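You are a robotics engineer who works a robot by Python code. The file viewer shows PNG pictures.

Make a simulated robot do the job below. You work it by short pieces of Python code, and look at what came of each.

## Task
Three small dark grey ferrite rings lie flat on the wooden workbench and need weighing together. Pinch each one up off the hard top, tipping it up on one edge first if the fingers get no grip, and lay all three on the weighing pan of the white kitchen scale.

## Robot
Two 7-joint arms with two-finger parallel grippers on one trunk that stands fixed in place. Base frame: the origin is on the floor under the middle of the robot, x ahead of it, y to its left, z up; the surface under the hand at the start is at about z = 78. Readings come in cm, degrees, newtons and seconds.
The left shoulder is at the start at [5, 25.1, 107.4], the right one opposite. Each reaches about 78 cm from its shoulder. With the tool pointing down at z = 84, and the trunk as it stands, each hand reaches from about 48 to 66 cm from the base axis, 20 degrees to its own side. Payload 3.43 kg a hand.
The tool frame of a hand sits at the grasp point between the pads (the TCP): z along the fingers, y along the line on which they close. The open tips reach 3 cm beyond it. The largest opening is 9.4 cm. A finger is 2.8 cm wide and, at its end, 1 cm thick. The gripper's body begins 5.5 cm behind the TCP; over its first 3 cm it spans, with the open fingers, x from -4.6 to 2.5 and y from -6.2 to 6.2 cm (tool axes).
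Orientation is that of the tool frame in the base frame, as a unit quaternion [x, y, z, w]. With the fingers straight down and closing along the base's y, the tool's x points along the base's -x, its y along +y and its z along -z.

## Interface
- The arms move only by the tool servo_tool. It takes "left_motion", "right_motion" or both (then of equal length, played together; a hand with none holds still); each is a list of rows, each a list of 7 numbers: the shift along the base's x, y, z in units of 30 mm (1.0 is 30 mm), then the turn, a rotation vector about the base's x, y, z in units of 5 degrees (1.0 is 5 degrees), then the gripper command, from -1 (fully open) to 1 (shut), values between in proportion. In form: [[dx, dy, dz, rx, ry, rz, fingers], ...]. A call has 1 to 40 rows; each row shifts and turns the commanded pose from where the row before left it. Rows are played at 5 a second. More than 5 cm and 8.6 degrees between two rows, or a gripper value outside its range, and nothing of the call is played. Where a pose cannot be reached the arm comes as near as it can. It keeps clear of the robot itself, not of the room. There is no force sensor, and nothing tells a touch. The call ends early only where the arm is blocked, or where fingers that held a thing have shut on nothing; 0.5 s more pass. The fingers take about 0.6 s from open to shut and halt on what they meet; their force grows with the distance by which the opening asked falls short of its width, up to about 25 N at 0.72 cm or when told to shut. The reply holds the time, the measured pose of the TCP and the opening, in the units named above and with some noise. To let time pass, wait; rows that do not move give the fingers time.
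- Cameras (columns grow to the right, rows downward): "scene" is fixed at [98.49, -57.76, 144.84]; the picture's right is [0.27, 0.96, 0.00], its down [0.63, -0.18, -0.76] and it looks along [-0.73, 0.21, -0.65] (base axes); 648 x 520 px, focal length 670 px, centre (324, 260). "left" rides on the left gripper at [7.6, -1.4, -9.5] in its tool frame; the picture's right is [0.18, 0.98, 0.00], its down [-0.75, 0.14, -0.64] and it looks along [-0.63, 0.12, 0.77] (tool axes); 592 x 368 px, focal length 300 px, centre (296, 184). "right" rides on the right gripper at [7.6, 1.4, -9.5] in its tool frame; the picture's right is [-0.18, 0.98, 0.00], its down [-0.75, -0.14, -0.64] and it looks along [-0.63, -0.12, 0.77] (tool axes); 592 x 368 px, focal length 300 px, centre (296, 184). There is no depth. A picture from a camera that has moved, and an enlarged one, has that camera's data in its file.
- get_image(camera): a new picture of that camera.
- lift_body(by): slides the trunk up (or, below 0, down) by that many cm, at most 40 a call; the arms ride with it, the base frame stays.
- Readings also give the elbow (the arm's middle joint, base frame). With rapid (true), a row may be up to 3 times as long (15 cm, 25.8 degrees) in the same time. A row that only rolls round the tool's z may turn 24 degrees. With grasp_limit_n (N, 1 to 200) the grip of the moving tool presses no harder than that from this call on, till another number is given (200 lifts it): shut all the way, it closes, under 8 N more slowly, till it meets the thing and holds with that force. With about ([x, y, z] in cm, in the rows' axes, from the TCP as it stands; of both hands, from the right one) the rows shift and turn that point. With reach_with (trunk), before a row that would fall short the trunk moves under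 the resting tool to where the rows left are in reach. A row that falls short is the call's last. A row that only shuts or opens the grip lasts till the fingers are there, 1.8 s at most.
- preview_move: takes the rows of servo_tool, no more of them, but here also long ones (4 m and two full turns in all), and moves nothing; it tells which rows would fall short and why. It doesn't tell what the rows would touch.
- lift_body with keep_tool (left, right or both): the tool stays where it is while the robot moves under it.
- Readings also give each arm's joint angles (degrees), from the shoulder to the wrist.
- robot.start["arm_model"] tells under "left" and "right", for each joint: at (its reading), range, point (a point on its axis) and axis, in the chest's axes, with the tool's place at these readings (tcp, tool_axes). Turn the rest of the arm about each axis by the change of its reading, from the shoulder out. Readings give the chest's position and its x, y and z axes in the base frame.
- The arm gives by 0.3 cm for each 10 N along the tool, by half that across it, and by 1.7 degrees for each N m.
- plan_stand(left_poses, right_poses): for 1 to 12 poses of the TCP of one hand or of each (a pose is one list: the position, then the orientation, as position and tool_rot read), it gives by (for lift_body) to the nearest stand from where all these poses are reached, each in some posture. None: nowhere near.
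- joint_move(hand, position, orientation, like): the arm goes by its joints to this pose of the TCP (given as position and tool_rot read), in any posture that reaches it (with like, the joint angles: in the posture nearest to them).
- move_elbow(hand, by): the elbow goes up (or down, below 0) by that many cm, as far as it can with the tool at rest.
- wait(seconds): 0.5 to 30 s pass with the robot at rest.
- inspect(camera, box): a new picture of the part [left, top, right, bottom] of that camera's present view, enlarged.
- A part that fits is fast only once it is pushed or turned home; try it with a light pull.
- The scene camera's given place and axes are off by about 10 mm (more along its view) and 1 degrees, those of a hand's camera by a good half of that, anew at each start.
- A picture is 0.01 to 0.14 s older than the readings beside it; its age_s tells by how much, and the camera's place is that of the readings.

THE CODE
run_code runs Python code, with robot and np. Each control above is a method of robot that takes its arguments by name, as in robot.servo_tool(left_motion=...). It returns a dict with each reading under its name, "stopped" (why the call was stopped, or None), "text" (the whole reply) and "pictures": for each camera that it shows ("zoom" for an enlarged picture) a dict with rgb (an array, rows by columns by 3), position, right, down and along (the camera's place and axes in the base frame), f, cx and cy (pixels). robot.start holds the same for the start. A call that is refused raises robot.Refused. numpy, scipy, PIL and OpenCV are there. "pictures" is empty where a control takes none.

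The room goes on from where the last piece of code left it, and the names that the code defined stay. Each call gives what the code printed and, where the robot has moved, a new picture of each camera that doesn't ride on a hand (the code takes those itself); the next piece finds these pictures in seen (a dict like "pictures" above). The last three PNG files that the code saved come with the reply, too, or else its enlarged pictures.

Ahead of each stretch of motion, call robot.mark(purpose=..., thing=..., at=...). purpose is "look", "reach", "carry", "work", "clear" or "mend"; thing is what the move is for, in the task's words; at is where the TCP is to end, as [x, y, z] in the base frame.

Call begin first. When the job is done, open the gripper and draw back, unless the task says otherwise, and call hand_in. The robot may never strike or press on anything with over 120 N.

Request:
begin()

```text
The code runs in /workdir/runs/start0.
t: 0.0
left_position: [39.53, -7.95, 102.08]
left_tool_rot: [0.0, 1.0, 0.0, 0.001]
left_finger_gap: 9.41
left_joint angles: [111.6, -6.2, -90.0, 72.0, -68.8, 94.3, -100.9]
left_elbow: [32.35, 19.62, 118.01]
right_position: [29.9, -42.73, 97.53]
right_tool_rot: [0.0, 1.0, -0.001, -0.001]
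right_finger_gap: 9.4
right_joint angles: [-11.2, 84.4, 34.5, 122.2, -82.0, 112.6, -148.4]
right_elbow: [6.43, -54.58, 105.39]
trunk travel left (down, up): [-28.9, 14.2]
chest position: [-0.09, -0.03, 107.32]
chest axes: [[1.0, 0.0, 0.0], [0.0, 1.0, 0.0], [0.0, 0.0, 1.0]]
at 0 s; pictures: scene
```

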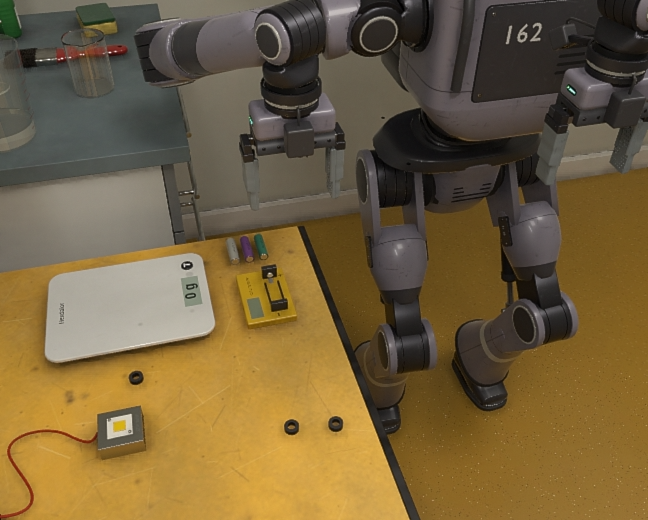

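```python
from PIL import Image
import json
print(robot.start.keys())
print(robot.start['arm_model'])
s=robot.start['pictures']['scene']
print({k:v for k,v in s.items() if k!='rgb'})
def ray(p,u,v):
    d=np.array(p['along'])+np.array(p['right'])*(u-p['cx'])/p['f']+np.array(p['down'])*(v-p['cy'])/p['f']
    return np.array(p['position']),d
def hit(p,u,v,z):
    o,d=ray(p,u,v); return o+d*(z-o[2])/d[2]
def proj(p,P):
    d=np.array(P)-np.array(p['position']); zz=d@np.array(p['along'])
    return np.array([p['cx']+p['f']*(d@np.array(p['right']))/zz,p['cy']+p['f']*(d@np.array(p['down']))/zz])
for n,uv in dict(r1=(136,377),r2=(291,427),r3=(335,423),sc=(125,305),c=(300,226),e=(410,519)).items(): print(n,hit(s,*uv,78))
r=robot.get_image(camera='right'); pr0=r['pictures']['right']; Image.fromarray(pr0['rgb']).save('r.png')
r=robot.get_image(camera='left'); pl0=r['pictures']['left']; Image.fromarray(pl0['rgb']).save('l.png')
r=robot.inspect(camera='scene',box=[260,385,368,465]); z1=r['pictures']['zoom']; Image.fromarray(z1['rgb']).save('z.png')
print({k:v for k,v in z1.items() if k!='rgb'},z1['rgb'].shape)
```

```text
dict_keys(['stopped', 'text', 't', 'left_position', 'left_tool_rot', 'left_finger_gap', 'left_joint angles', 'left_elbow', 'right_position', 'right_tool_rot', 'right_finger_gap', 'right_joint angles', 'right_elbow', 'trunk travel left (down, up)', 'chest position', 'chest axes', 'pictures', 'arm_model'])
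{'left': {'at': [111.62, -6.24, -90.01, 72.02, -68.78, 94.29, -100.92], 'range': [[-66.0, 170.0], [-23.0, 147.0], [-147.0, 147.0], [2.0, 144.0], [-164.0, 164.0], [-115.0, 115.0], [-172.0, 172.0]], 'point': [[5.0, 18.67, 0.0], [5.0, 25.11, 0.0], [13.25, 24.14, 3.27], [32.3, 19.89, 10.82], [35.87, 11.28, 12.23], [39.57, -7.9, 13.7], [39.57, -7.9, 8.2]], 'axis': [[0.0, -1.0, 0.0], [-0.3685, 0.0, 0.9296], [-0.9241, 0.1087, -0.3663], [0.3685, 0.0002, -0.9296], [-0.1893, 0.9791, -0.0748], [0.9818, 0.1898, -0.0002], [0.0002, 0.0, 1.0]], 'slides': [False, False, False, False, False, False, False], 'tcp': [39.57, -7.9, -5.3], 'tool_axes': [[-1.0, -0.0003, 0.0002], [-0.0003, 1.0, 0.0], [-0.0002, 0.0, -1.0]]}, 'right': {'at': [-11.2, 84.42, 34.5, 122.17, -82.04, 112.59, -148.43], 'range': [[-66.0, 170.0], [-23.0, 147.0], [-147.0, 147.0], [2.0, 144.0], [-164.0, 164.0], [-115.0, 115.0], [-172.0, 172.0]], 'point': [[5.0, -18.67, 0.0], [5.0, -25.11, 0.0], [4.83, -34.0, -0.85], [6.27, -54.84, -2.05], [14.47, -52.13, 1.74], [29.89, -42.67, 9.25], [29.88, -42.67, 3.75]], 'axis': [[0.0, -1.0, 0.0], [-0.981, 0.0, 0.1942], [-0.0189, -0.9953, -0.0954], [-0.3963, -0.0802, 0.9146], [0.787, 0.4834, 0.3834], [-0.5231, 0.8523, -0.0007], [-0.0003, -0.001, -1.0]], 'slides': [False, False, False, False, False, False, False], 'tcp': [29.88, -42.68, -9.75], 'tool_axes': [[-1.0, 0.0004, 0.0003], [0.0004, 1.0, -0.001], [-0.0003, -0.001, -1.0]]}}
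{'position': array([ 98.49, -57.76, 144.84]), 'right': array([0.2722, 0.9622, 0.    ]), 'down': array([ 0.6278, -0.1776, -0.7578]), 'along': array([-0.7292,  0.2063, -0.6525]), 'f': 670.3, 'cx': 324.0, 'cy': 260.0, 'age_s': 0.091}
r1 [ 39.21407896 -65.81458738  78.        ]
r2 [ 51.9181436 -48.6487198  78.       ]
r3 [ 52.7944477  -43.46966182  78.        ]
sc [ 25.5216438  -66.43439685  78.        ]
c [ 14.59024404 -38.07388967  78.        ]
e [ 66.55176845 -39.29646503  78.        ]
{'position': array([ 98.49, -57.76, 144.84]), 'right': array([0.2722, 0.9622, 0.    ]), 'down': array([ 0.6278, -0.1776, -0.7578]), 'along': array([-0.7292,  0.2063, -0.6525]), 'f': 4021.8, 'cx': 384.0, 'cy': -730.0, 'age_s': 0.091} (520, 648, 3)
at 0 s; pictures: r.png, l.png, z.png
```

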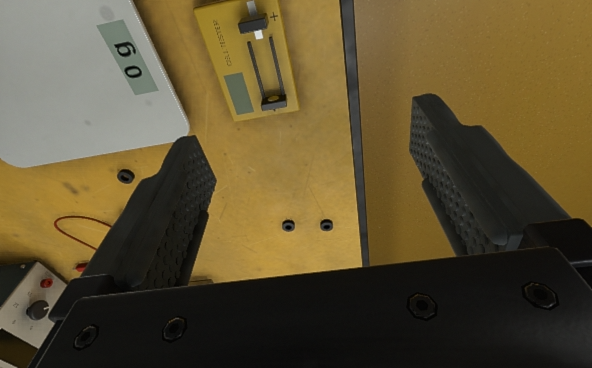

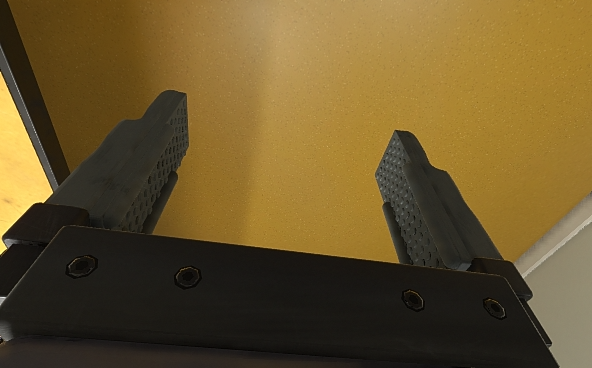

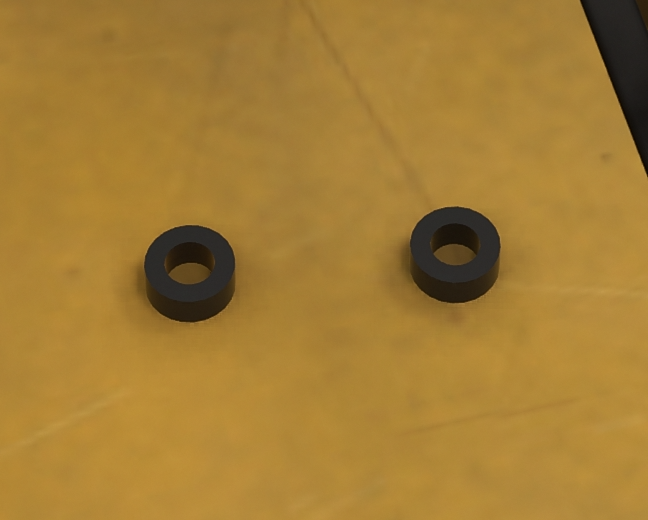

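```python
print({k:v for k,v in pr0.items() if k!='rgb'})
r=robot.inspect(camera='scene',box=[20,230,240,406]); z2=r['pictures']['zoom']; Image.fromarray(z2['rgb']).save('z2.png')
r=robot.inspect(camera='right',box=[250,190,370,265]); z3=r['pictures']['zoom']; Image.fromarray(z3['rgb']).save('z3.png')
r=robot.inspect(camera='right',box=[0,0,320,200]); z4=r['pictures']['zoom']; Image.fromarray(z4['rgb']).save('z4.png')
```

```text
{'position': array([ 22.27, -41.18, 106.96]), 'right': array([1.851e-01, 9.827e-01, 1.000e-04]), 'down': array([ 0.7522, -0.1419,  0.6434]), 'along': array([ 0.6324, -0.119 , -0.7655]), 'f': 299.7, 'cx': 296.0, 'cy': 184.0, 'age_s': 0.044}
at 0 s; pictures: z2.png, z3.png, z4.png
```

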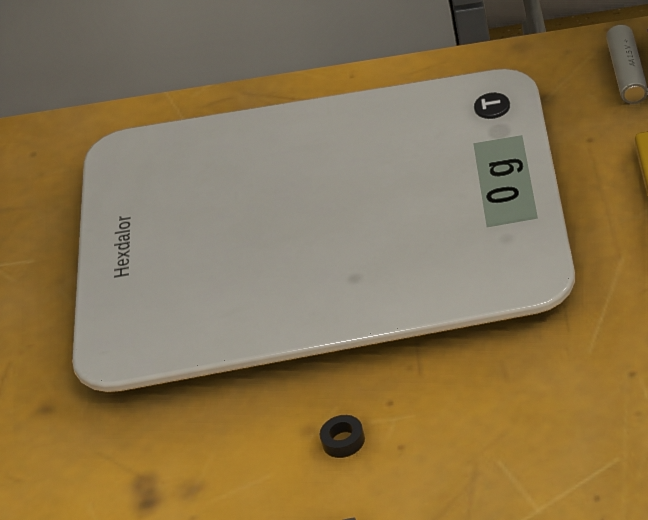

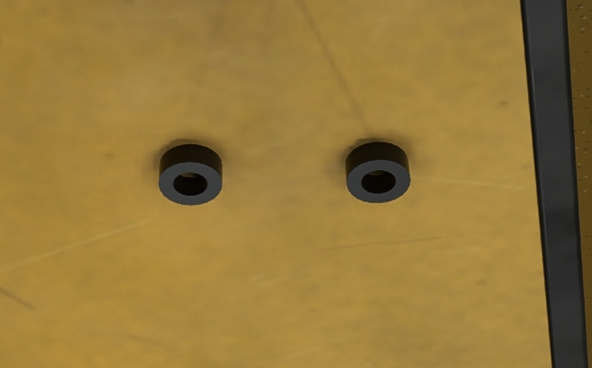

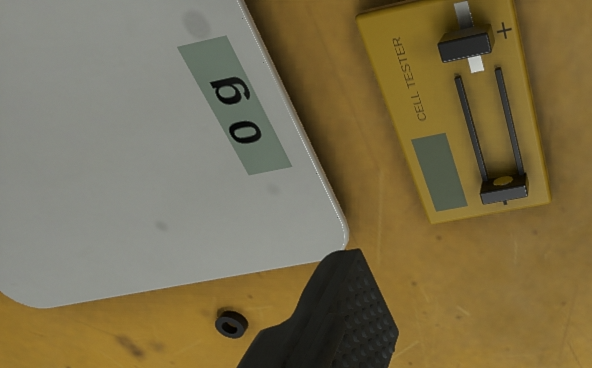

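```python
def tri(obs):
    A=np.zeros((3,3));b=np.zeros(3);L=[]
    for p,u,v in obs:
        o,d=ray(p,u,v);d=d/np.linalg.norm(d);M=np.eye(3)-np.outer(d,d);A+=M;b+=M@o;L.append((o,M))
    P=np.linalg.solve(A,b);return P.round(2),[round(float(np.linalg.norm(M@(P-o))),2) for o,M in L]
print('r2',tri([(z1,190,263),(z3,190.5,183.5)]))
print('r3',tri([(z1,455,244),(z3,378.5,181.5)]))
print('r1',tri([(z2,342,431),(z4,230,326)]))
print('spot bench',tri([(z1,606,157),(z3,503,103)]))
print('spot bench',tri([(z2,146,489),(z4,131,347)]))
print('spot scale',tri([(z2,354,279),(z4,161,226)]))
for a,b in [((474,143),(178,46)),((522,136),(226,36)),((538,218),(292,166)),((487,227),(248,175))]:
    print('disp',tri([(z2,*a),(z4,*b)]))
for uv in [(88,133),(535,65),(580,302),(70,392),(492,104),(122,245)]: print(hit(z2,*uv,79.8))
```

```text
r2 (array([ 52.64, -48.32,  79.18]), [0.37, 0.37])
r3 (array([ 53.54, -43.17,  79.14]), [0.42, 0.42])
r1 (array([ 40.34, -65.45,  79.25]), [0.22, 0.22])
spot bench (array([ 51.81, -39.48,  78.39]), [0.42, 0.42])
spot bench (array([ 41.02, -73.46,  78.88]), [0.29, 0.29])
spot scale (array([ 32.6 , -64.26,  80.41]), [0.16, 0.16])
disp (array([ 24.87, -58.04,  80.4 ]), [0.12, 0.12])
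disp (array([ 24.92, -55.75,  80.36]), [0.09, 0.09])
disp (array([ 30.83, -55.76,  80.35]), [0.13, 0.13])
disp (array([ 30.84, -58.12,  80.4 ]), [0.12, 0.12])
[ 18.16698376 -76.33166233  79.8       ]
[ 18.95281901 -54.4392756   79.8       ]
[ 36.03298328 -54.79651754  79.8       ]
[ 35.31192006 -76.64339772  79.8       ]
[ 21.40131068 -56.93224203  79.8       ]
[ 26.69426107 -74.61781334  79.8       ]
at 0 s; pictures: none, as the robot has not moved
```

```python
r=robot.inspect(camera='right',box=[140,115,260,190]); fa0=r['pictures']['zoom']; 
r=robot.inspect(camera='right',box=[370,85,490,160]); fb0=r['pictures']['zoom']; 
Image.fromarray(np.hstack([fa0['rgb'],fb0['rgb']])).save('f.png')
r=robot.inspect(camera='scene',box=[225,110,365,222]); fs0=r['pictures']['zoom']; Image.fromarray(fs0['rgb']).save('fs.png')
print(r['text'])
# tiles of the hand view for later matching
tiles0=[]
for x in range(0,592,148):
    for y in range(0,276,92):
        tiles0.append(robot.inspect(camera='right',box=[x,y,x+148,y+92])['pictures']['zoom'])
P0=np.array(robot.start['right_position'])
def pv(pts,P=P0):
    rows=[];c=np.array(P,float)
    for p in pts:
        rows.append(list((np.array(p[:3])-c)/3)+[0,0,(p[3] if len(p)>3 else 0)/5,0]);c=np.array(p[:3])
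    print(robot.preview_move(right_motion=rows)['text'])
pv([(52.6,-48.3,88),(52.6,-48.3,81.4),(52.6,-48.3,88),(29,-64,88),(29,-64,83.4),(29,-64,88),(53.5,-43.2,88),(53.5,-43.2,81.4),(53.5,-43.2,88),(29,-68,88),(29,-68,83.4),(29,-68,88),(40.3,-65.4,88),(40.3,-65.4,81.4)])
```

```text
4.63 times; it has an f, cx and cy of its own
right hand would fall short: row 1, 2, 3, 4, 5, 6, 7, 8, 9, 10, 11, 12, 13, 14 (row 1: joint 1, 7 at its end (1 is at the shoulder); short by 3.1 cm and 0.0 degrees; another posture of the arm reaches the last pose; with reach_with the robot looks for a place from which the rows are in reach)
at 0 s; pictures: scene, f.png, fs.png
```

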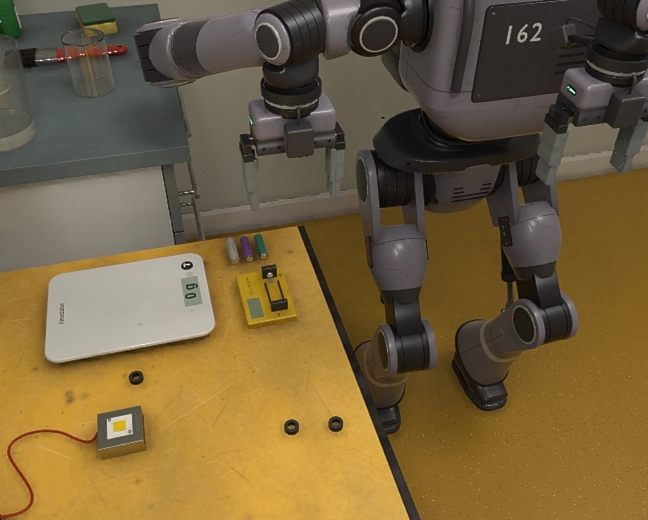

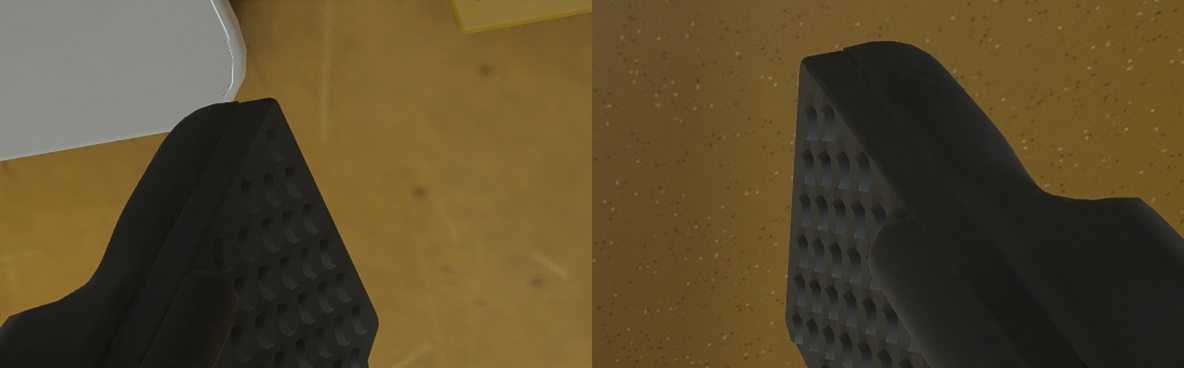

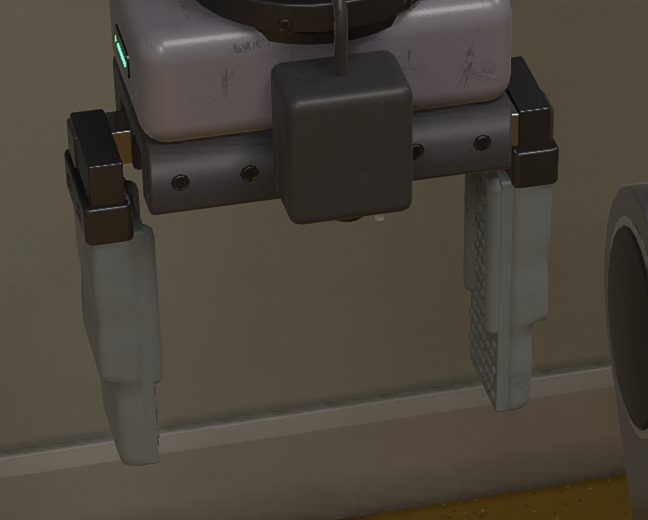

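```python
from scipy.spatial.transform import Rotation as Rot
R0=Rot.from_quat([0,1,0,0])
def Q(yaw): return (Rot.from_euler('z',yaw,degrees=True)*R0).as_quat()
for yaw in [-90,-60,-30,30,60,90]:
    print(yaw)
    pv([(52.6,-48.3,88,yaw),(52.6,-48.3,81.4),(52.6,-48.3,88),(29,-64,88),(29,-64,83.4),(29,-64,88),(53.5,-43.2,88),(53.5,-43.2,81.4),(53.5,-43.2,88),(29,-68,88),(29,-68,83.4),(29,-68,88),(40.3,-65.4,88),(40.3,-65.4,81.4)])
    q=list(Q(yaw))
    print(robot.plan_stand(right_poses=[[52.6,-48.3,81.4]+q,[53.5,-43.2,81.4]+q,[40.3,-65.4,81.4]+q,[29,-66,83.4]+q,[29,-66,89]+q])['text'])
```

```text
-90
every row is in reach
by: 0.0
-60
every row is in reach
by: 0.0
-30
right hand would fall short: row 10 (row 10: joint 7 at its end (1 is at the shoulder); short by 0.6 cm and 0.0 degrees; another posture of the arm reaches the last pose; with reach_with the robot looks for a place from which the rows are in reach)
by: 0.0
30
right hand would fall short: row 1, 2, 3, 4, 5, 6, 7, 8, 9, 10, 11, 12, 13, 14 (row 1: joint 7 at its end (1 is at the shoulder); short by 14.1 cm and 17.0 degrees; another posture of the arm reaches the last pose; with reach_with the robot looks for a place from which the rows are in reach)
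by: 0.0
60
right hand would fall short: row 1, 2, 3, 4, 5, 6, 7, 8, 9, 10, 11, 12, 13, 14 (row 1: joint 7 at its end (1 is at the shoulder); short by 18.0 cm and 43.0 degrees; another posture of the arm reaches the last pose; with reach_with the robot looks for a place from which the rows are in reach)
by: 0.0
90
right hand would fall short: row 1, 2, 3, 4, 5, 6, 7, 8, 9, 10, 11, 12, 13, 14 (row 1: joint 7 at its end (1 is at the shoulder); short by 19.9 cm and 71.0 degrees; another posture of the arm reaches the last pose; with reach_with the robot looks for a place from which the rows are in reach)
by: 0.0
at 0 s; pictures: scene
```

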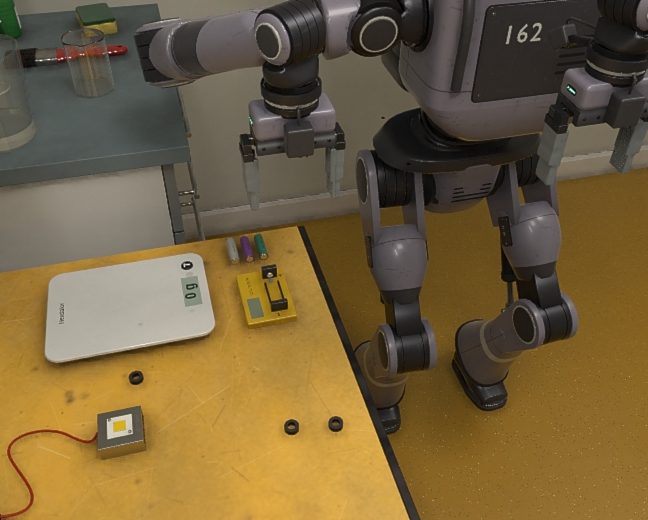

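```python
cur=dict(p=P0.copy(),yaw=0.0,g=-1.0)
def G(gap): return 1-2*gap/9.4
def mk(pts,yaw=None,g=None,n=None,vmax=3.8,gspan=(0,1)):
    # pts: polyline after the current point; eased in and out
    P=np.array([cur['p']]+[np.array(p,float) for p in pts])
    L=np.r_[0,np.cumsum(np.linalg.norm(np.diff(P,axis=0),axis=1))]
    yaw=cur['yaw'] if yaw is None else yaw; g=cur['g'] if g is None else g
    if n is None: n=max(3,int(np.ceil(1.5*L[-1]/vmax)),int(np.ceil(1.5*abs(yaw-cur['yaw'])/7.5)))
    t=np.linspace(0,1,n+1); s=3*t**2-2*t**3
    X=np.array([np.interp(s*L[-1],L,P[:,i]) for i in range(3)]).T
    Y=cur['yaw']+s*(yaw-cur['yaw'])
    gg=cur['g']+(g-cur['g'])*np.clip((t-gspan[0])/(gspan[1]-gspan[0]),0,1)
    rows=[[*map(float,(X[i+1]-X[i])/3),0.,0.,float((Y[i+1]-Y[i])/5),float(gg[i+1])] for i in range(n)]
    return rows,dict(p=P[-1].copy(),yaw=yaw,g=g)
def show(r): print({k:r[k] for k in ['t','stopped','right_position','right_tool_rot','right_finger_gap','right_joint angles','chest position']})
def go(*a,limit=None,**k):
    global last
    rows,new=mk(*a,**k)
    kw={} if limit is None else dict(grasp_limit_n=limit)
    last=robot.servo_tool(right_motion=rows,**kw); cur.update(new); show(last); return last
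pv([(52.6,-48.3,85.5,-45),(52.6,-48.3,81.4),(52.6,-48.3,88),(25.7,-64,87),(25.7,-64,83.4),(25.7,-64,87),(53.5,-43.2,86),(53.5,-43.2,81.4),(53.5,-43.2,88),(28.2,-66.5,87),(28.2,-66.5,83.4),(28.2,-66.5,87),(40.3,-65.4,86,15),(40.3,-65.4,81.4),(30.7,-69,87,-15),(30.7,-69,83.4)])
rows,_=mk([(52.6,-48.3,85.5)],yaw=-45,g=G(3.6))
t=robot.preview_move(right_motion=rows)['text'];print(t)
if 'every row' in t:
    robot.mark(purpose='reach',thing='first ferrite ring',at=[52.6,-48.3,85.5])
    go([(52.6,-48.3,85.5)],yaw=-45,g=G(3.6))
    r=robot.get_image(camera='right'); h1r=r; h1=r['pictures']['right']; Image.fromarray(h1['rgb']).resize((1184,736),Image.LANCZOS).save('r.png')
    print({k:v for k,v in h1.items() if k!='rgb'})
```

```text
right hand would fall short: row 2, 14 (row 2: joint 1, 2 at its end (1 is at the shoulder); short by 0.6 cm and 0.0 degrees; another posture of the arm reaches the last pose; with reach_with the robot looks for a place from which the rows are in reach)
every row is in reach
{'t': 2.6, 'stopped': None, 'right_position': [52.48, -48.21, 85.56], 'right_tool_rot': [0.383, 0.924, -0.001, -0.002], 'right_finger_gap': 3.6, 'right_joint angles': [-67.1, 134.1, 34.6, 59.0, -54.4, 68.3, -136.9], 'chest position': [-0.09, -0.04, 107.32]}
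{'position': array([ 48.17, -41.82,  94.87]), 'right': array([ 0.8242,  0.5663, -0.0032]), 'down': array([ 0.4366, -0.6319,  0.6404]), 'along': array([ 0.3606, -0.5292, -0.768 ]), 'f': 299.7, 'cx': 296.0, 'cy': 184.0, 'age_s': 0.034}
at 3 s; pictures: scene, r.png
```

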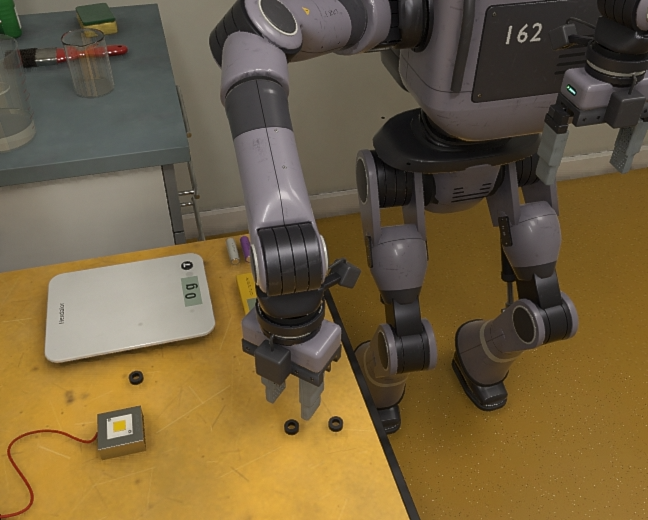

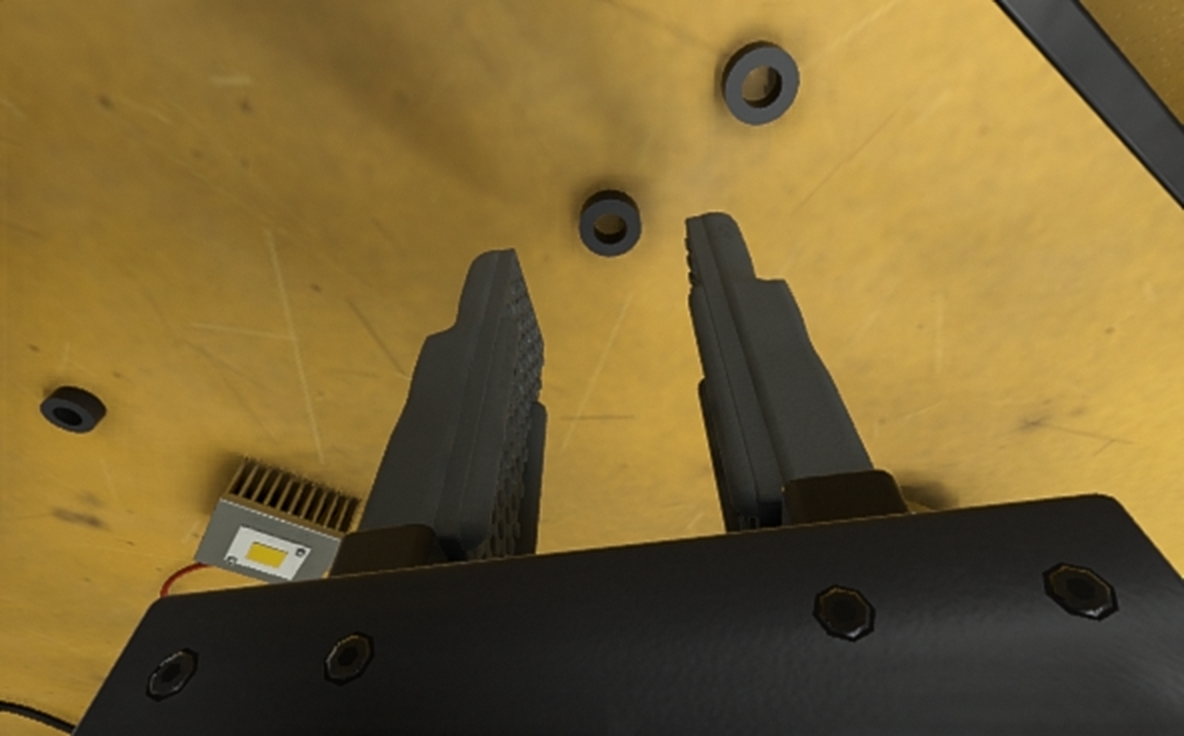

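```python
def insp(cam,box): return robot.inspect(camera=cam,box=box)['pictures']['zoom']
a1=insp('right',[240,80,380,167]); a2=insp('right',[330,10,440,78]); a3=insp('right',[0,165,110,233]); a4=insp('right',[0,0,240,149])
Image.fromarray(np.vstack([np.hstack([a1['rgb'],a2['rgb']]),np.hstack([a3['rgb'],a4['rgb']])])).save('a.png')
s1=insp('scene',[245,360,353,446]); Image.fromarray(s1['rgb']).save('s1.png')
tiles1=[]
for x in range(0,592,148):
    for y in range(0,276,92):
        tiles1.append(insp('right',[x,y,x+148,y+92]))
# rectified bench views from the two hand poses
def rect(tiles,z,x0=35,x1=70,y0=-80,y1=-36,res=20):
    xs=np.arange(x0,x1,1/res);ys=np.arange(y0,y1,1/res)
    X,Y=np.meshgrid(xs,ys,indexing='ij');P=np.stack([X,Y,np.full_like(X,z)],-1)
    out=np.zeros(X.shape+(3,),np.uint8)
    for p in tiles:
        d=P-p['position'];zz=d@p['along'];u=p['cx']+p['f']*(d@p['right'])/zz-.5;v=p['cy']+p['f']*(d@p['down'])/zz-.5
        h,w=p['rgb'].shape[:2];m=(u>=-1)&(u<w)&(v>=-1)&(v<h)&(zz>0)
        im=cv2.remap(p['rgb'],u.astype('f4'),v.astype('f4'),cv2.INTER_LINEAR,borderMode=cv2.BORDER_REPLICATE);out[m]=im[m]
    return out
import cv2
Image.fromarray(np.hstack([rect(tiles0,78.4),rect(tiles1,78.4)])).save('rect.png')
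```

```text
at 3 s; pictures: a.png, s1.png, rect.png
```

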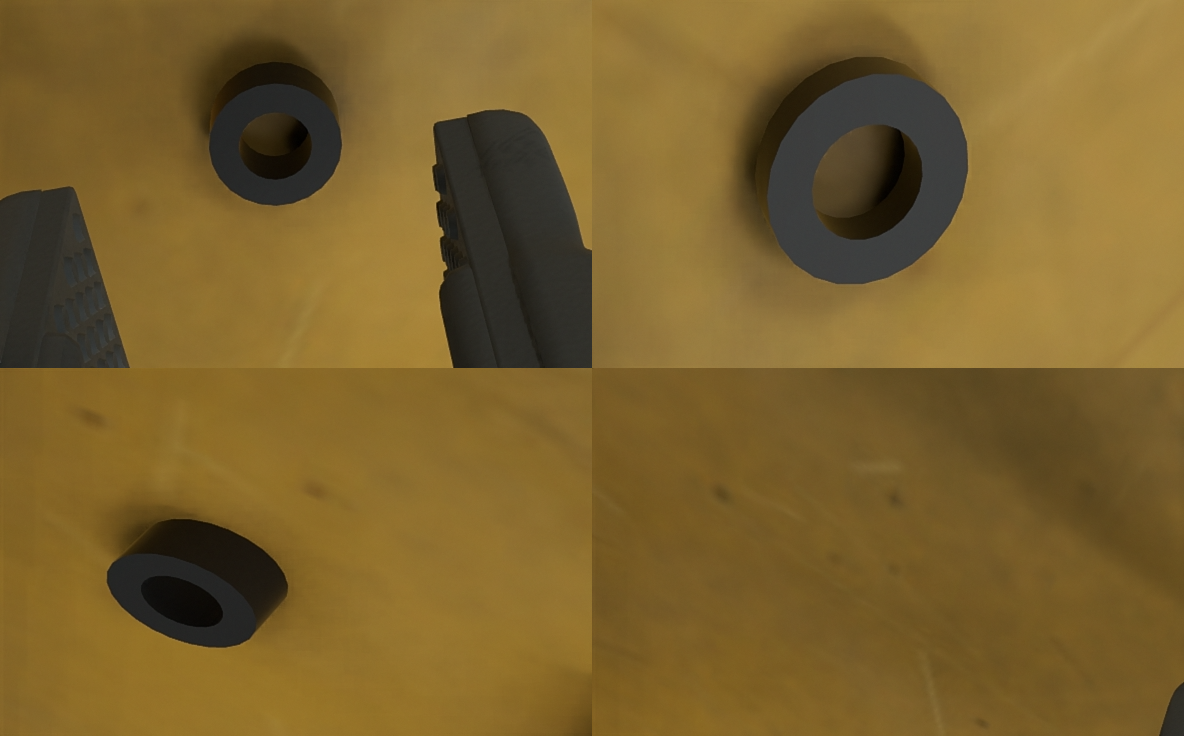

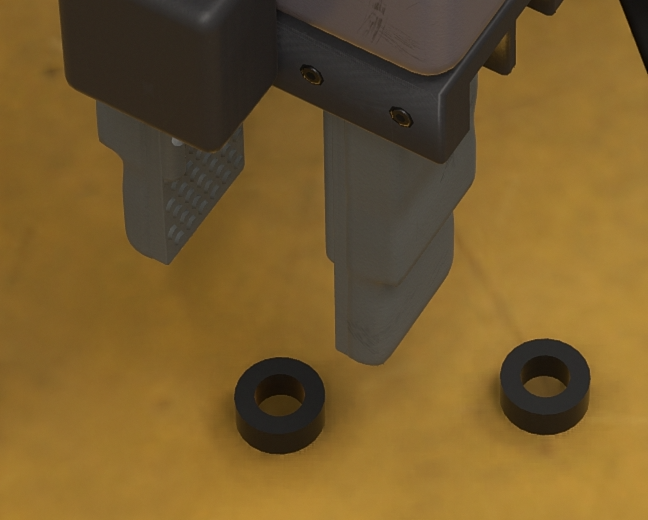

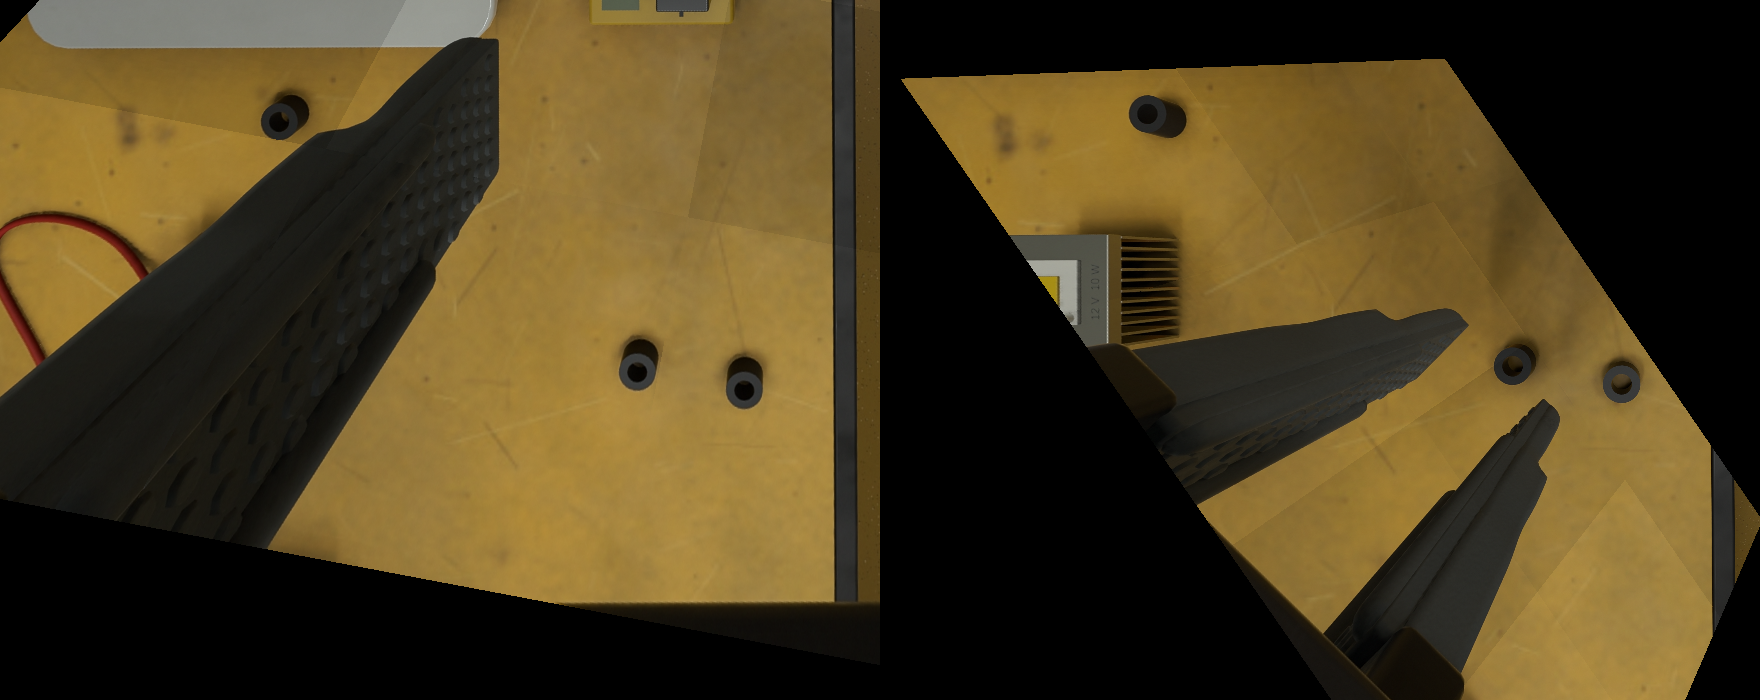

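```python
from scipy.optimize import least_squares
A=rect(tiles0,78.4);B=rect(tiles1,78.4)
def hp(I):
    g=np.log(I.astype('f4').mean(2)+5);return cv2.GaussianBlur(g,(0,0),1.2)-cv2.GaussianBlur(g,(0,0),8)
Ah,Bh=hp(A),hp(B)
M=[]
for (u,v) in [(128,135),(111,180),(590,155),(503,446),(428,379),(480,268),(545,101),(517,397),(812,343),(160,192),(577,495),(455,300),(790,403)]:
    w=14;T=Ah[v-w:v+w+1,u-w:u+w+1];S=Bh[v-w-12:v+w+13,u-w-12:u+w+13]
    c=cv2.matchTemplate(S,T,cv2.TM_CCOEFF_NORMED);j,i=np.unravel_index(c.argmax(),c.shape)
    if 0<i<24 and 0<j<24 and c.max()>0.6:
        di=.5*(c[j,i-1]-c[j,i+1])/(c[j,i-1]-2*c[j,i]+c[j,i+1]);dj=.5*(c[j-1,i]-c[j+1,i])/(c[j-1,i]-2*c[j,i]+c[j+1,i])
        du,dv=i+di-12,j+dj-12;print(u,v,round(du,1),round(dv,1),round(float(c.max()),2))
        Pa=np.array([35+v/20,-80+u/20,78.4]);Pb=Pa+[dv/20,du/20,0];M.append((Pa,proj(pr0,Pa),proj(h1,Pb)))
def full(z,u,v,p): return np.array([p['cx']+(u-z['cx'])*p['f']/z['f'],p['cy']+(v-z['cy'])*p['f']/z['f']])
def CR(p): return np.array([p['right'],p['down'],p['along']]).T
Rt1=Rot.from_quat(h1r['right_tool_rot']).as_matrix();Pt1=np.array(h1r['right_position'])
Rt0=Rot.from_quat(robot.start['right_tool_rot']).as_matrix()
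print(Rt1.T@(h1['position']-Pt1),Rt0.T@(pr0['position']-P0)); print(Rt1.T@CR(h1),Rt0.T@CR(pr0))
print([t['position'] for t in tiles1[:4]],[t['along'] for t in tiles1[:4]])
```

```text
128 135 -2.8 8.0 1.0
590 155 -3.2 6.2 0.98
503 446 -1.8 5.6 0.85
480 268 -2.0 5.2 0.96
545 101 -3.0 6.7 0.96
160 192 -2.5 7.4 0.89
Traceback (most recent call last):
  File "code8", line 17, in <module>
    Rt1=Rot.from_quat(h1r['right_tool_rot']).as_matrix();Pt1=np.array(h1r['right_position'])
                      ~~~^^^^^^^^^^^^^^^^^^
KeyError: 'right_tool_rot'
at 3 s; pictures: none, as the robot has not moved
```

```python
Rt1=Rot.from_quat(last['right_tool_rot']).as_matrix();Pt1=np.array(last['right_position'])
Rt0=Rot.from_quat(robot.start['right_tool_rot']).as_matrix()
np.set_printoptions(precision=3,suppress=True)
print(Rt1.T@(h1['position']-Pt1),Rt0.T@(pr0['position']-P0)); print(Rt1.T@CR(h1),Rt0.T@CR(pr0))
print([t['position'] for t in tiles1[:4]],[t['along'] for t in tiles1[:4]])
print([t['position'] for t in tiles0[:4]],[t['along'] for t in tiles0[:4]])
def bright(p,gm=0.55): return (255*(p['rgb']/255.)**gm).astype('u1')
fa1=insp('right',[220,115,320,177]);fb1=insp('right',[300,95,400,157])
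Image.fromarray(np.vstack([np.hstack([bright(fa0),bright(fb0)]),np.hstack([bright(fa1),bright(fb1)])])).save('f.png')
Image.fromarray(np.hstack([bright(fs0),bright(s1)])).save('fs.png')
```

```text
[ 7.594  1.436 -9.293] [ 7.649  1.531 -9.418]
[[-0.182 -0.754 -0.631]
 [ 0.983 -0.14  -0.116]
 [-0.001 -0.642  0.767]] [[-0.185 -0.751 -0.634]
 [ 0.983 -0.143 -0.117]
 [-0.002 -0.645  0.764]]
[array([ 48.17, -41.82,  94.87]), array([ 48.17, -41.82,  94.87]), array([ 48.17, -41.82,  94.87]), array([ 48.17, -41.82,  94.87])] [array([ 0.361, -0.529, -0.768]), array([ 0.361, -0.529, -0.768]), array([ 0.361, -0.529, -0.768]), array([ 0.361, -0.529, -0.768])]
[array([ 22.27, -41.18, 106.96]), array([ 22.27, -41.18, 106.96]), array([ 22.27, -41.18, 106.96]), array([ 22.27, -41.18, 106.96])] [array([ 0.632, -0.119, -0.765]), array([ 0.632, -0.119, -0.765]), array([ 0.632, -0.119, -0.765]), array([ 0.632, -0.119, -0.765])]
at 3 s; pictures: f.png, fs.png
```

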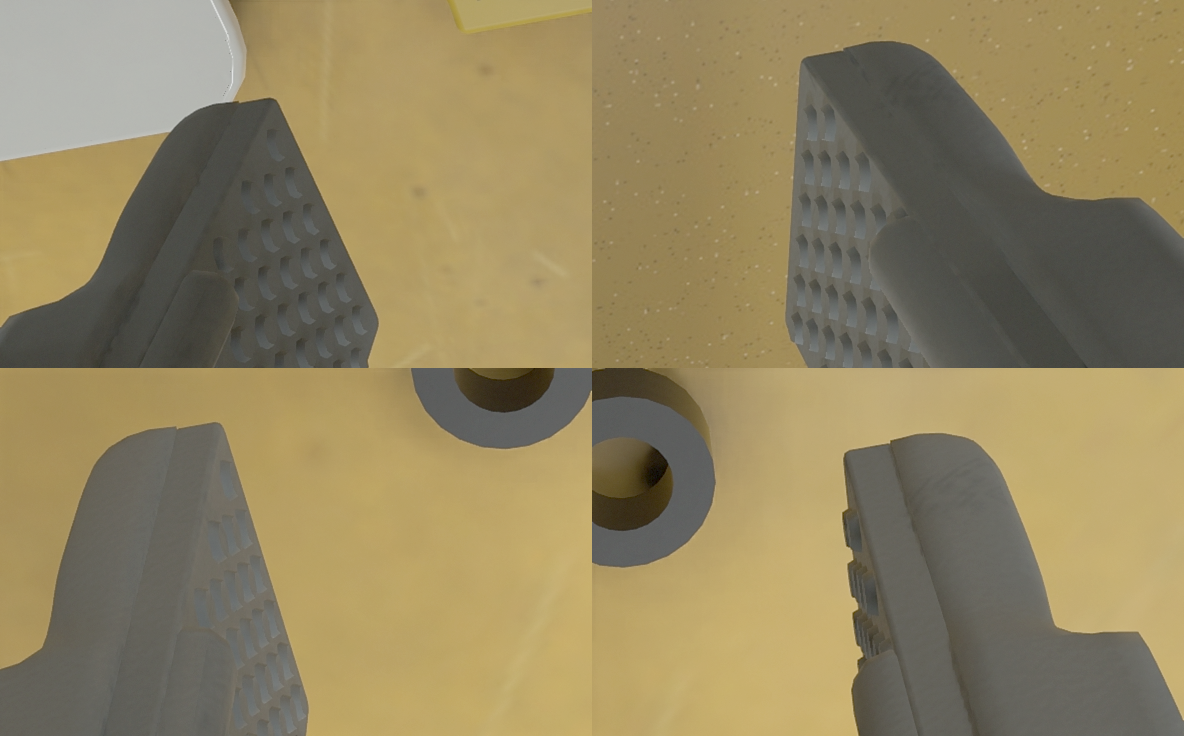

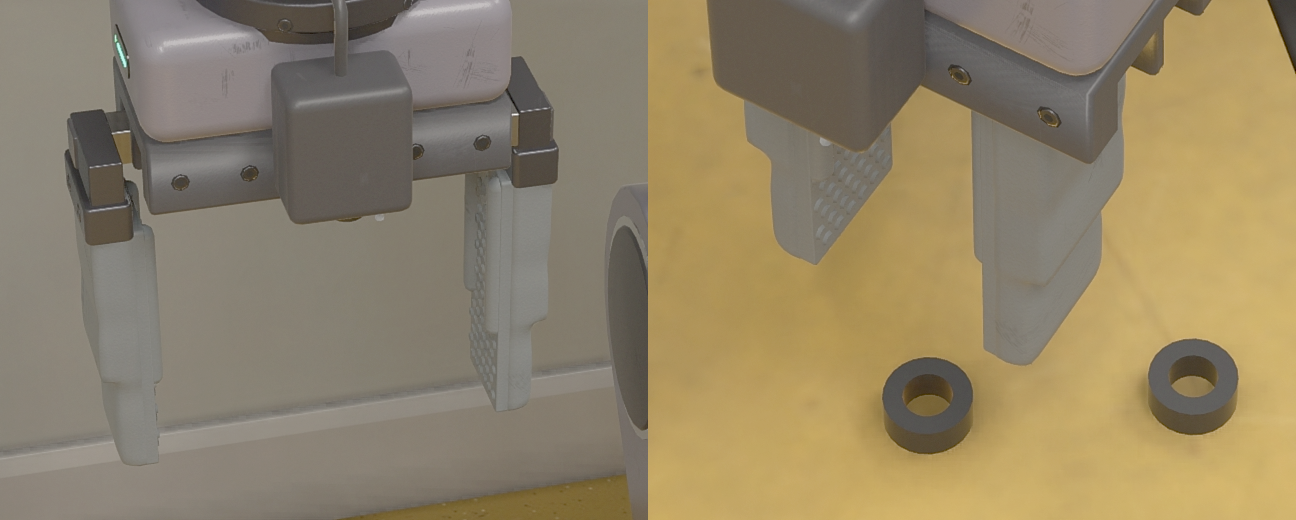

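```python
cm=np.array([7.62,1.44,-9.46]); Rm=Rot.from_matrix((Rt1.T@CR(h1)+Rt0.T@CR(pr0))/2).as_matrix()
def toolpose(p):
    Rt=Rot.from_matrix(CR(p)).as_matrix()@Rm.T; return p['position']-Rt@cm,Rt
print(toolpose(pr0)[0],toolpose(h1)[0])
def corr(p,x):
    Pt,Rt=toolpose(p);Rc=Rt@Rot.from_rotvec(np.radians(x[3:6])).as_matrix()@Rm
    q=dict(p);q.update(position=Pt+Rt@(cm+x[:3]),right=Rc[:,0],down=Rc[:,1],along=Rc[:,2]);return q
def scorr(p,x):
    Rc=Rot.from_rotvec(np.radians(x[3:6])).as_matrix()@CR(p)
    q=dict(p);q.update(position=p['position']+x[:3],right=Rc[:,0],down=Rc[:,1],along=Rc[:,2]);return q
ringobs=[[('s',z2,342,431),('h',z4,230,326),('h',a3,181.5,600.5-368)],
         [('s',z1,190,263),('h',z3,190.5,183.5),('h',a1,276,146)],
         [('s',z1,455,244),('h',z3,378.5,181.5),('h',a2,867-592,183)]]
tips=[('h',fa0,275,98,1,-1,9.4),('h',fa0,380,324,-1,-1,9.4),('h',fb0,801-592,58,1,1,9.4),('h',fb0,785-592,322,-1,1,9.4),
      ('h',fa1,221,422-368,1,-1,3.6),('h',fa1,309,712-368,-1,-1,3.6),('h',fb1,844-592,452-368,1,1,3.6),
      ('s',fs0,158,463,-1,-1,9.4),('s',fs0,497,411,-1,1,9.4),('s',s1,168,265,-1,-1,3.6),('s',s1,244,166,1,-1,3.6),('s',s1,335,348,-1,1,3.6)]
scaleobs=[((354,279),(161,226)),((474,143),(178,46)),((522,136),(226,36)),((538,218),(292,166)),((487,227),(248,175))]
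def res(x):
    xh,xs,zb,hr,w,e,zs=x[:6],x[6:12],x[12],x[13],x[14],x[15],x[16];k=17;R=[]
    C=lambda t,p: corr(p,xh) if t=='h' else scorr(p,xs)
    sc=lambda t,p:(299.7 if t=='h' else 670.3)/p['f']
    for ob in ringobs:
        P=[x[k],x[k+1],zb+hr];k+=2
        for t,p,u,v in ob:R+=list((proj(C(t,p),P)-[u,v])*sc(t,p)/0.4)
    for Pa,ua,ub in M:
        P=[x[k],x[k+1],zb];k+=2
        R+=list((proj(C('h',pr0),P)-ua)/0.5)+list((proj(C('h',h1),P)-ub)/0.5)
    for a,b in scaleobs:
        P=[x[k],x[k+1],zs];k+=2
        R+=list((proj(C('s',z2),P)-a)*sc('s',z2)/0.5)+list((proj(C('h',z4),P)-b)*sc('h',z4)/0.5)
    for t,p,u,v,sx,sy,gap in tips:
        Pt,Rt=toolpose(pr0 if gap>5 else h1)
        R+=list((proj(C(t,p),Pt+Rt@np.array([sx*w,sy*(gap/2+e),3.0]))-[u,v])*sc(t,p)/0.5)
    R+=list(xh[:3]/0.5)+list(xh[3:]/0.6)+list(xs[:3]/1.0)+list(xs[3:]/1.0)+[(hr-0.72)/0.05]
    return np.array(R)
x0=np.r_[np.zeros(12),78.4,.72,1.3,.1,80.3,40.3,-65.4,52.6,-48.3,53.5,-43.2,np.ravel([m[0][:2] for m in M]),np.ravel([hit(z2,*a,80.3)[:2] for a,b in scaleobs])]
f=least_squares(res,x0);X=f.x;sd=np.sqrt(np.diag(np.linalg.inv(f.jac.T@f.jac)))
print(X[:23]);print(sd[:23]);print(f.fun.round(1))
```

```text
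[ 29.886 -42.646  97.5  ] [ 52.489 -48.216  85.38 ]
[ -0.203  -0.418   0.567   0.056   0.16    0.333   0.49    0.193   0.967
   0.323  -0.656   0.773  77.766   0.691   1.377   0.089  79.583  40.597
 -66.009  52.855 -48.578  53.752 -43.358]
[0.032 0.022 0.048 0.094 0.098 0.069 0.253 0.315 0.4   0.205 0.292 0.133
 0.051 0.034 0.011 0.014 0.077 0.044 0.057 0.026 0.027 0.028 0.025]
[-0.4 -0.1 -0.3  2.2 -0.4 -1.  -0.   0.1  0.4 -0.3 -0.1  0.1  0.4 -0.
  0.5 -0.6 -0.1  0.3  0.1  0.3 -0.2  0.1 -0.3 -0.5  0.2 -0.   0.5 -0.1
 -0.2  0.3  0.1 -0.7  0.1  0.2 -0.3 -0.5  0.2 -0.1  0.1  0.1 -0.1  0.1
  0.1 -0.4 -0.1  0.3  0.6  0.1 -0.3  0.1 -0.  -0.1  0.   0.  -0.1  0.2
  0.1 -0.1 -0.3  0.4  0.2 -0.3 -0.1 -0.2  0.1 -0.3  0.1  0.1  0.2  1.3
 -0.1  0.1 -0.1 -1.3  0.   0.   0.2 -0.4 -0.6  0.3 -0.1  0.   0.1 -0.2
  0.2  0.1 -0.4 -0.8  1.1  0.1  0.3  0.6  0.5  0.2  1.   0.3 -0.7  0.8
 -0.6]
at 3 s; pictures: none, as the robot has not moved
```

```python
XH,XS=X[:6].copy(),X[6:12].copy();ZB,HR,ZS=X[12],X[13],X[16]
for uv in [(88,133),(535,65),(580,302),(70,392),(492,104),(122,245),(474,143)]: print(hit(scorr(z2,XS),*uv,ZS))
d=3.5
pv([(52.86,-48.58,80.9+d),(52.86,-48.58,86+d),(25.7,-64.5,86+d),(25.7,-64.5,82.7+d),(25.7,-64.5,86+d),(53.75,-43.36,85+d),(53.75,-43.36,80.9+d),(53.75,-43.36,85+d),(28.2,-67,86+d),(28.2,-67,82.7+d),(28.2,-67,86+d),(40.6,-66,85+d,10),(40.6,-66,80.9+d),(30.7,-69.5,86+d,-10),(30.7,-69.5,82.7+d)],P=cur['p'])
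for z in [84,83.5,83,82.5,82]:
    print(z);pv([(52.86,-48.58,z),(40.6,-66,z+4,10),(40.6,-66,z)],P=cur['p'])
print(last['text'])
```

```text
[ 19.467 -76.893  79.583]
[ 19.801 -54.933  79.583]
[ 36.777 -55.054  79.583]
[ 36.471 -77.032  79.583]
[ 22.278 -57.404  79.583]
[ 27.875 -75.089  79.583]
[ 24.952 -58.578  79.583]
every row is in reach
84
every row is in reach
83.5
every row is in reach
83
every row is in reach
82.5
every row is in reach
82
every row is in reach
t: 2.6
left_position: [39.53, -7.96, 102.09]
left_tool_rot: [0.0, 1.0, 0.0, 0.001]
left_finger_gap: 9.41
left_joint angles: [111.6, -6.2, -90.0, 72.0, -68.8, 94.3, -100.9]
left_elbow: [32.35, 19.62, 118.01]
right_position: [52.48, -48.21, 85.56]
right_tool_rot: [0.383, 0.924, -0.001, -0.002]
right_finger_gap: 3.6
right_joint angles: [-67.1, 134.1, 34.6, 59.0, -54.4, 68.3, -136.9]
right_elbow: [25.32, -45.69, 114.41]
right joints allow a turn about the tool's z of: [320.0, -30.0]
trunk travel left (down, up): [-28.9, 14.2]
chest position: [-0.09, -0.04, 107.32]
chest axes: [[1.0, 0.0, 0.0], [0.0, 1.0, 0.0001], [0.0, -0.0001, 1.0]]
at 3 s; pictures: scene
```

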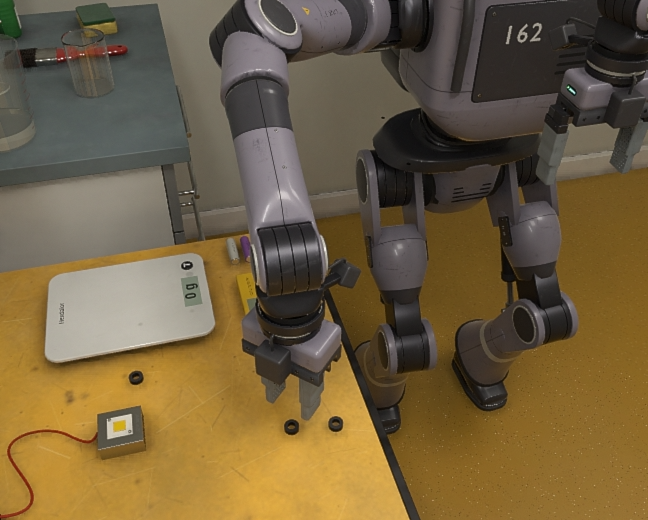

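```python
robot.mark(purpose='reach',thing='first ferrite ring',at=[52.86,-48.58,80.9])
last=robot.lift_body(by=-3);show(last);cur['p'][2]-=3
h2=robot.get_image(camera='right')['pictures']['right'];print(toolpose(h2))
b1=insp('right',[230,85,390,184]);s2=insp('scene',[245,375,353,461])
Image.fromarray(bright(b1,.7)).save('a.png');Image.fromarray(bright(s2,.7)).save('s1.png')
print(proj(corr(b1,XH),[52.855,-48.578,ZB+HR]))
```

```text
{'t': 3.6, 'stopped': None, 'right_position': [52.45, -48.21, 82.54], 'right_tool_rot': [0.383, 0.924, -0.001, -0.001], 'right_finger_gap': 3.6, 'right_joint angles': [-66.6, 134.7, 33.1, 59.0, -53.0, 67.6, -137.3], 'chest position': [-0.04, 0.0, 104.49]}
(array([ 52.461, -47.984,  82.487]), array([[-0.708,  0.706, -0.005],
       [ 0.706,  0.708, -0.001],
       [ 0.003, -0.004, -1.   ]]))
[274.273 220.839]
at 4 s; pictures: scene, a.png, s1.png
```

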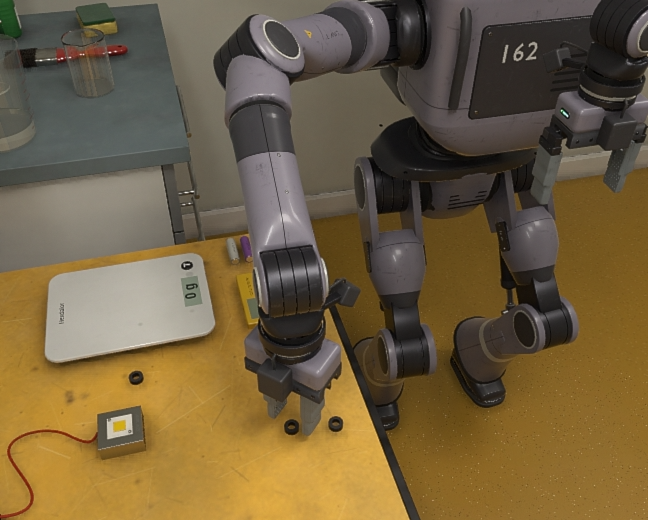

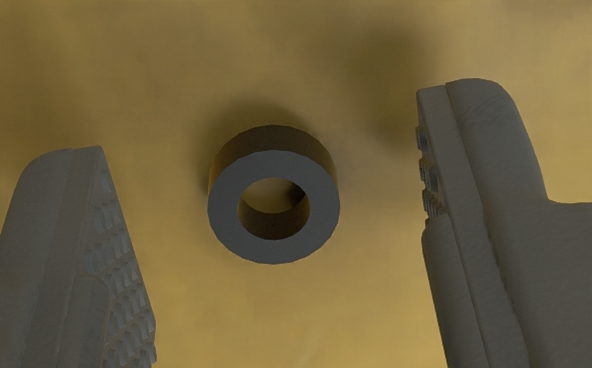

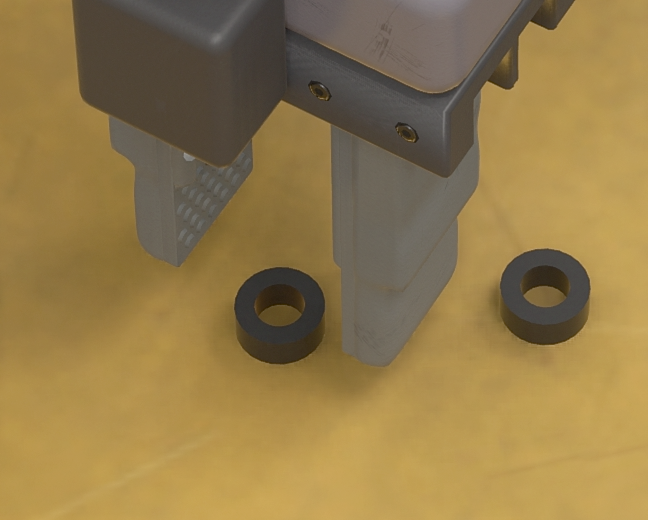

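```python
from scipy.ndimage import map_coordinates
def toolcam(p):
    Rc=Rot.from_rotvec(np.radians(XH[3:6])).as_matrix()@Rm
    q=dict(p);q.update(position=cm+XH[:3],right=Rc[:,0],down=Rc[:,1],along=Rc[:,2]);return q
def silh(p,seed):
    I=cv2.GaussianBlur(p['rgb'].astype('f4'),(0,0),0.8)
    m=((I[...,2]>0.72*I[...,0])&(I[...,2]>12)).astype('u1')
    m=cv2.morphologyEx(m,cv2.MORPH_OPEN,np.ones((5,5)))
    cs,_=cv2.findContours(m,cv2.RETR_EXTERNAL,cv2.CHAIN_APPROX_NONE)
    c=[c for c in cs if cv2.pointPolygonTest(c,(float(seed[0]),float(seed[1])),False)>0][0]
    return c[:,0,:]+.5
def circ(q,pts,z):
    P=np.array([hit(q,u,v,z)[:2] for u,v in pts])
    f=least_squares(lambda x:np.linalg.norm(P-x[:2],axis=1)-x[2],[*P.mean(0),.9],loss='cauchy',f_scale=.02);return f.x,np.std(f.fun)
print(circ(corr(a1,XH),silh(a1,(276,146)),ZB+HR),circ(corr(a2,XH),silh(a2,(275,183)),ZB+HR))
for z in [3.8,3.9,4.0,4.1,4.2]: print(z,circ(toolcam(b1),silh(b1,(274,207)),z))
q=scorr(s2,XS)
for z in [82.4,82.5,82.6]:
    Rt=Rot.from_quat(Q(-45)).as_matrix()
    print(z,[hit(q,*uv,z-3)-Rt@np.array([sx*1.377,sy*1.889,3]) for uv,sx,sy in [((179,267),-1,-1),((253,168),1,-1),((342,350),-1,1)]])
```

```text
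(array([ 52.846, -48.576,   0.882]), np.float64(0.005244831571255269)) (array([ 53.747, -43.353,   0.894]), np.float64(0.003301055277997977))
3.8 (array([-0.375, -0.075,  0.866]), np.float64(0.00496343998302179))
3.9 (array([-0.437, -0.084,  0.873]), np.float64(0.005002543826808791))
4.0 (array([-0.498, -0.092,  0.879]), np.float64(0.00504164767808615))
4.1 (array([-0.559, -0.101,  0.886]), np.float64(0.0050807515365803415))
4.2 (array([-0.621, -0.11 ,  0.893]), np.float64(0.005119855402621875))
82.4 [array([ 52.49 , -48.114,  82.4  ]), array([ 52.485, -48.132,  82.4  ]), array([ 52.493, -48.133,  82.4  ])]
82.5 [array([ 52.561, -48.125,  82.5  ]), array([ 52.558, -48.145,  82.5  ]), array([ 52.559, -48.148,  82.5  ])]
82.6 [array([ 52.631, -48.136,  82.6  ]), array([ 52.632, -48.159,  82.6  ]), array([ 52.626, -48.162,  82.6  ])]
at 4 s; pictures: none, as the robot has not moved
```

```python
def ringtool(p,seed,R=0.886):
    pts=silh(p,seed);q=toolcam(p)
    a,_=circ(q,pts,2.);b,_=circ(q,pts,4.);z=2+2*(R-a[2])/(b[2]-a[2]);c,s=circ(q,pts,z);return np.array([c[0],c[1],z]),s
go([(52.87,-48.65,80.92)],n=4)
b2=insp('right',[230,85,390,184]);s3=insp('scene',[245,375,353,461]);print(toolpose(b2)[0])
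Image.fromarray(bright(b2,.7)).save('a.png');Image.fromarray(bright(s3,.7)).save('s1.png')
print(ringtool(b2,proj(toolcam(b2),[0,0,2.45])))
```

```text
{'t': 4.7, 'stopped': None, 'right_position': [52.9, -48.56, 80.9], 'right_tool_rot': [0.383, 0.924, 0.0, 0.0], 'right_finger_gap': 3.6, 'right_joint angles': [-66.6, 139.3, 23.0, 56.8, -42.2, 62.9, -142.1], 'chest position': [-0.11, -0.03, 104.42]}
[ 52.706 -48.716  80.913]
(array([-0.066, -0.022,  2.402]), np.float64(0.004780210561508883))
at 5 s; pictures: scene, a.png, s1.png
```

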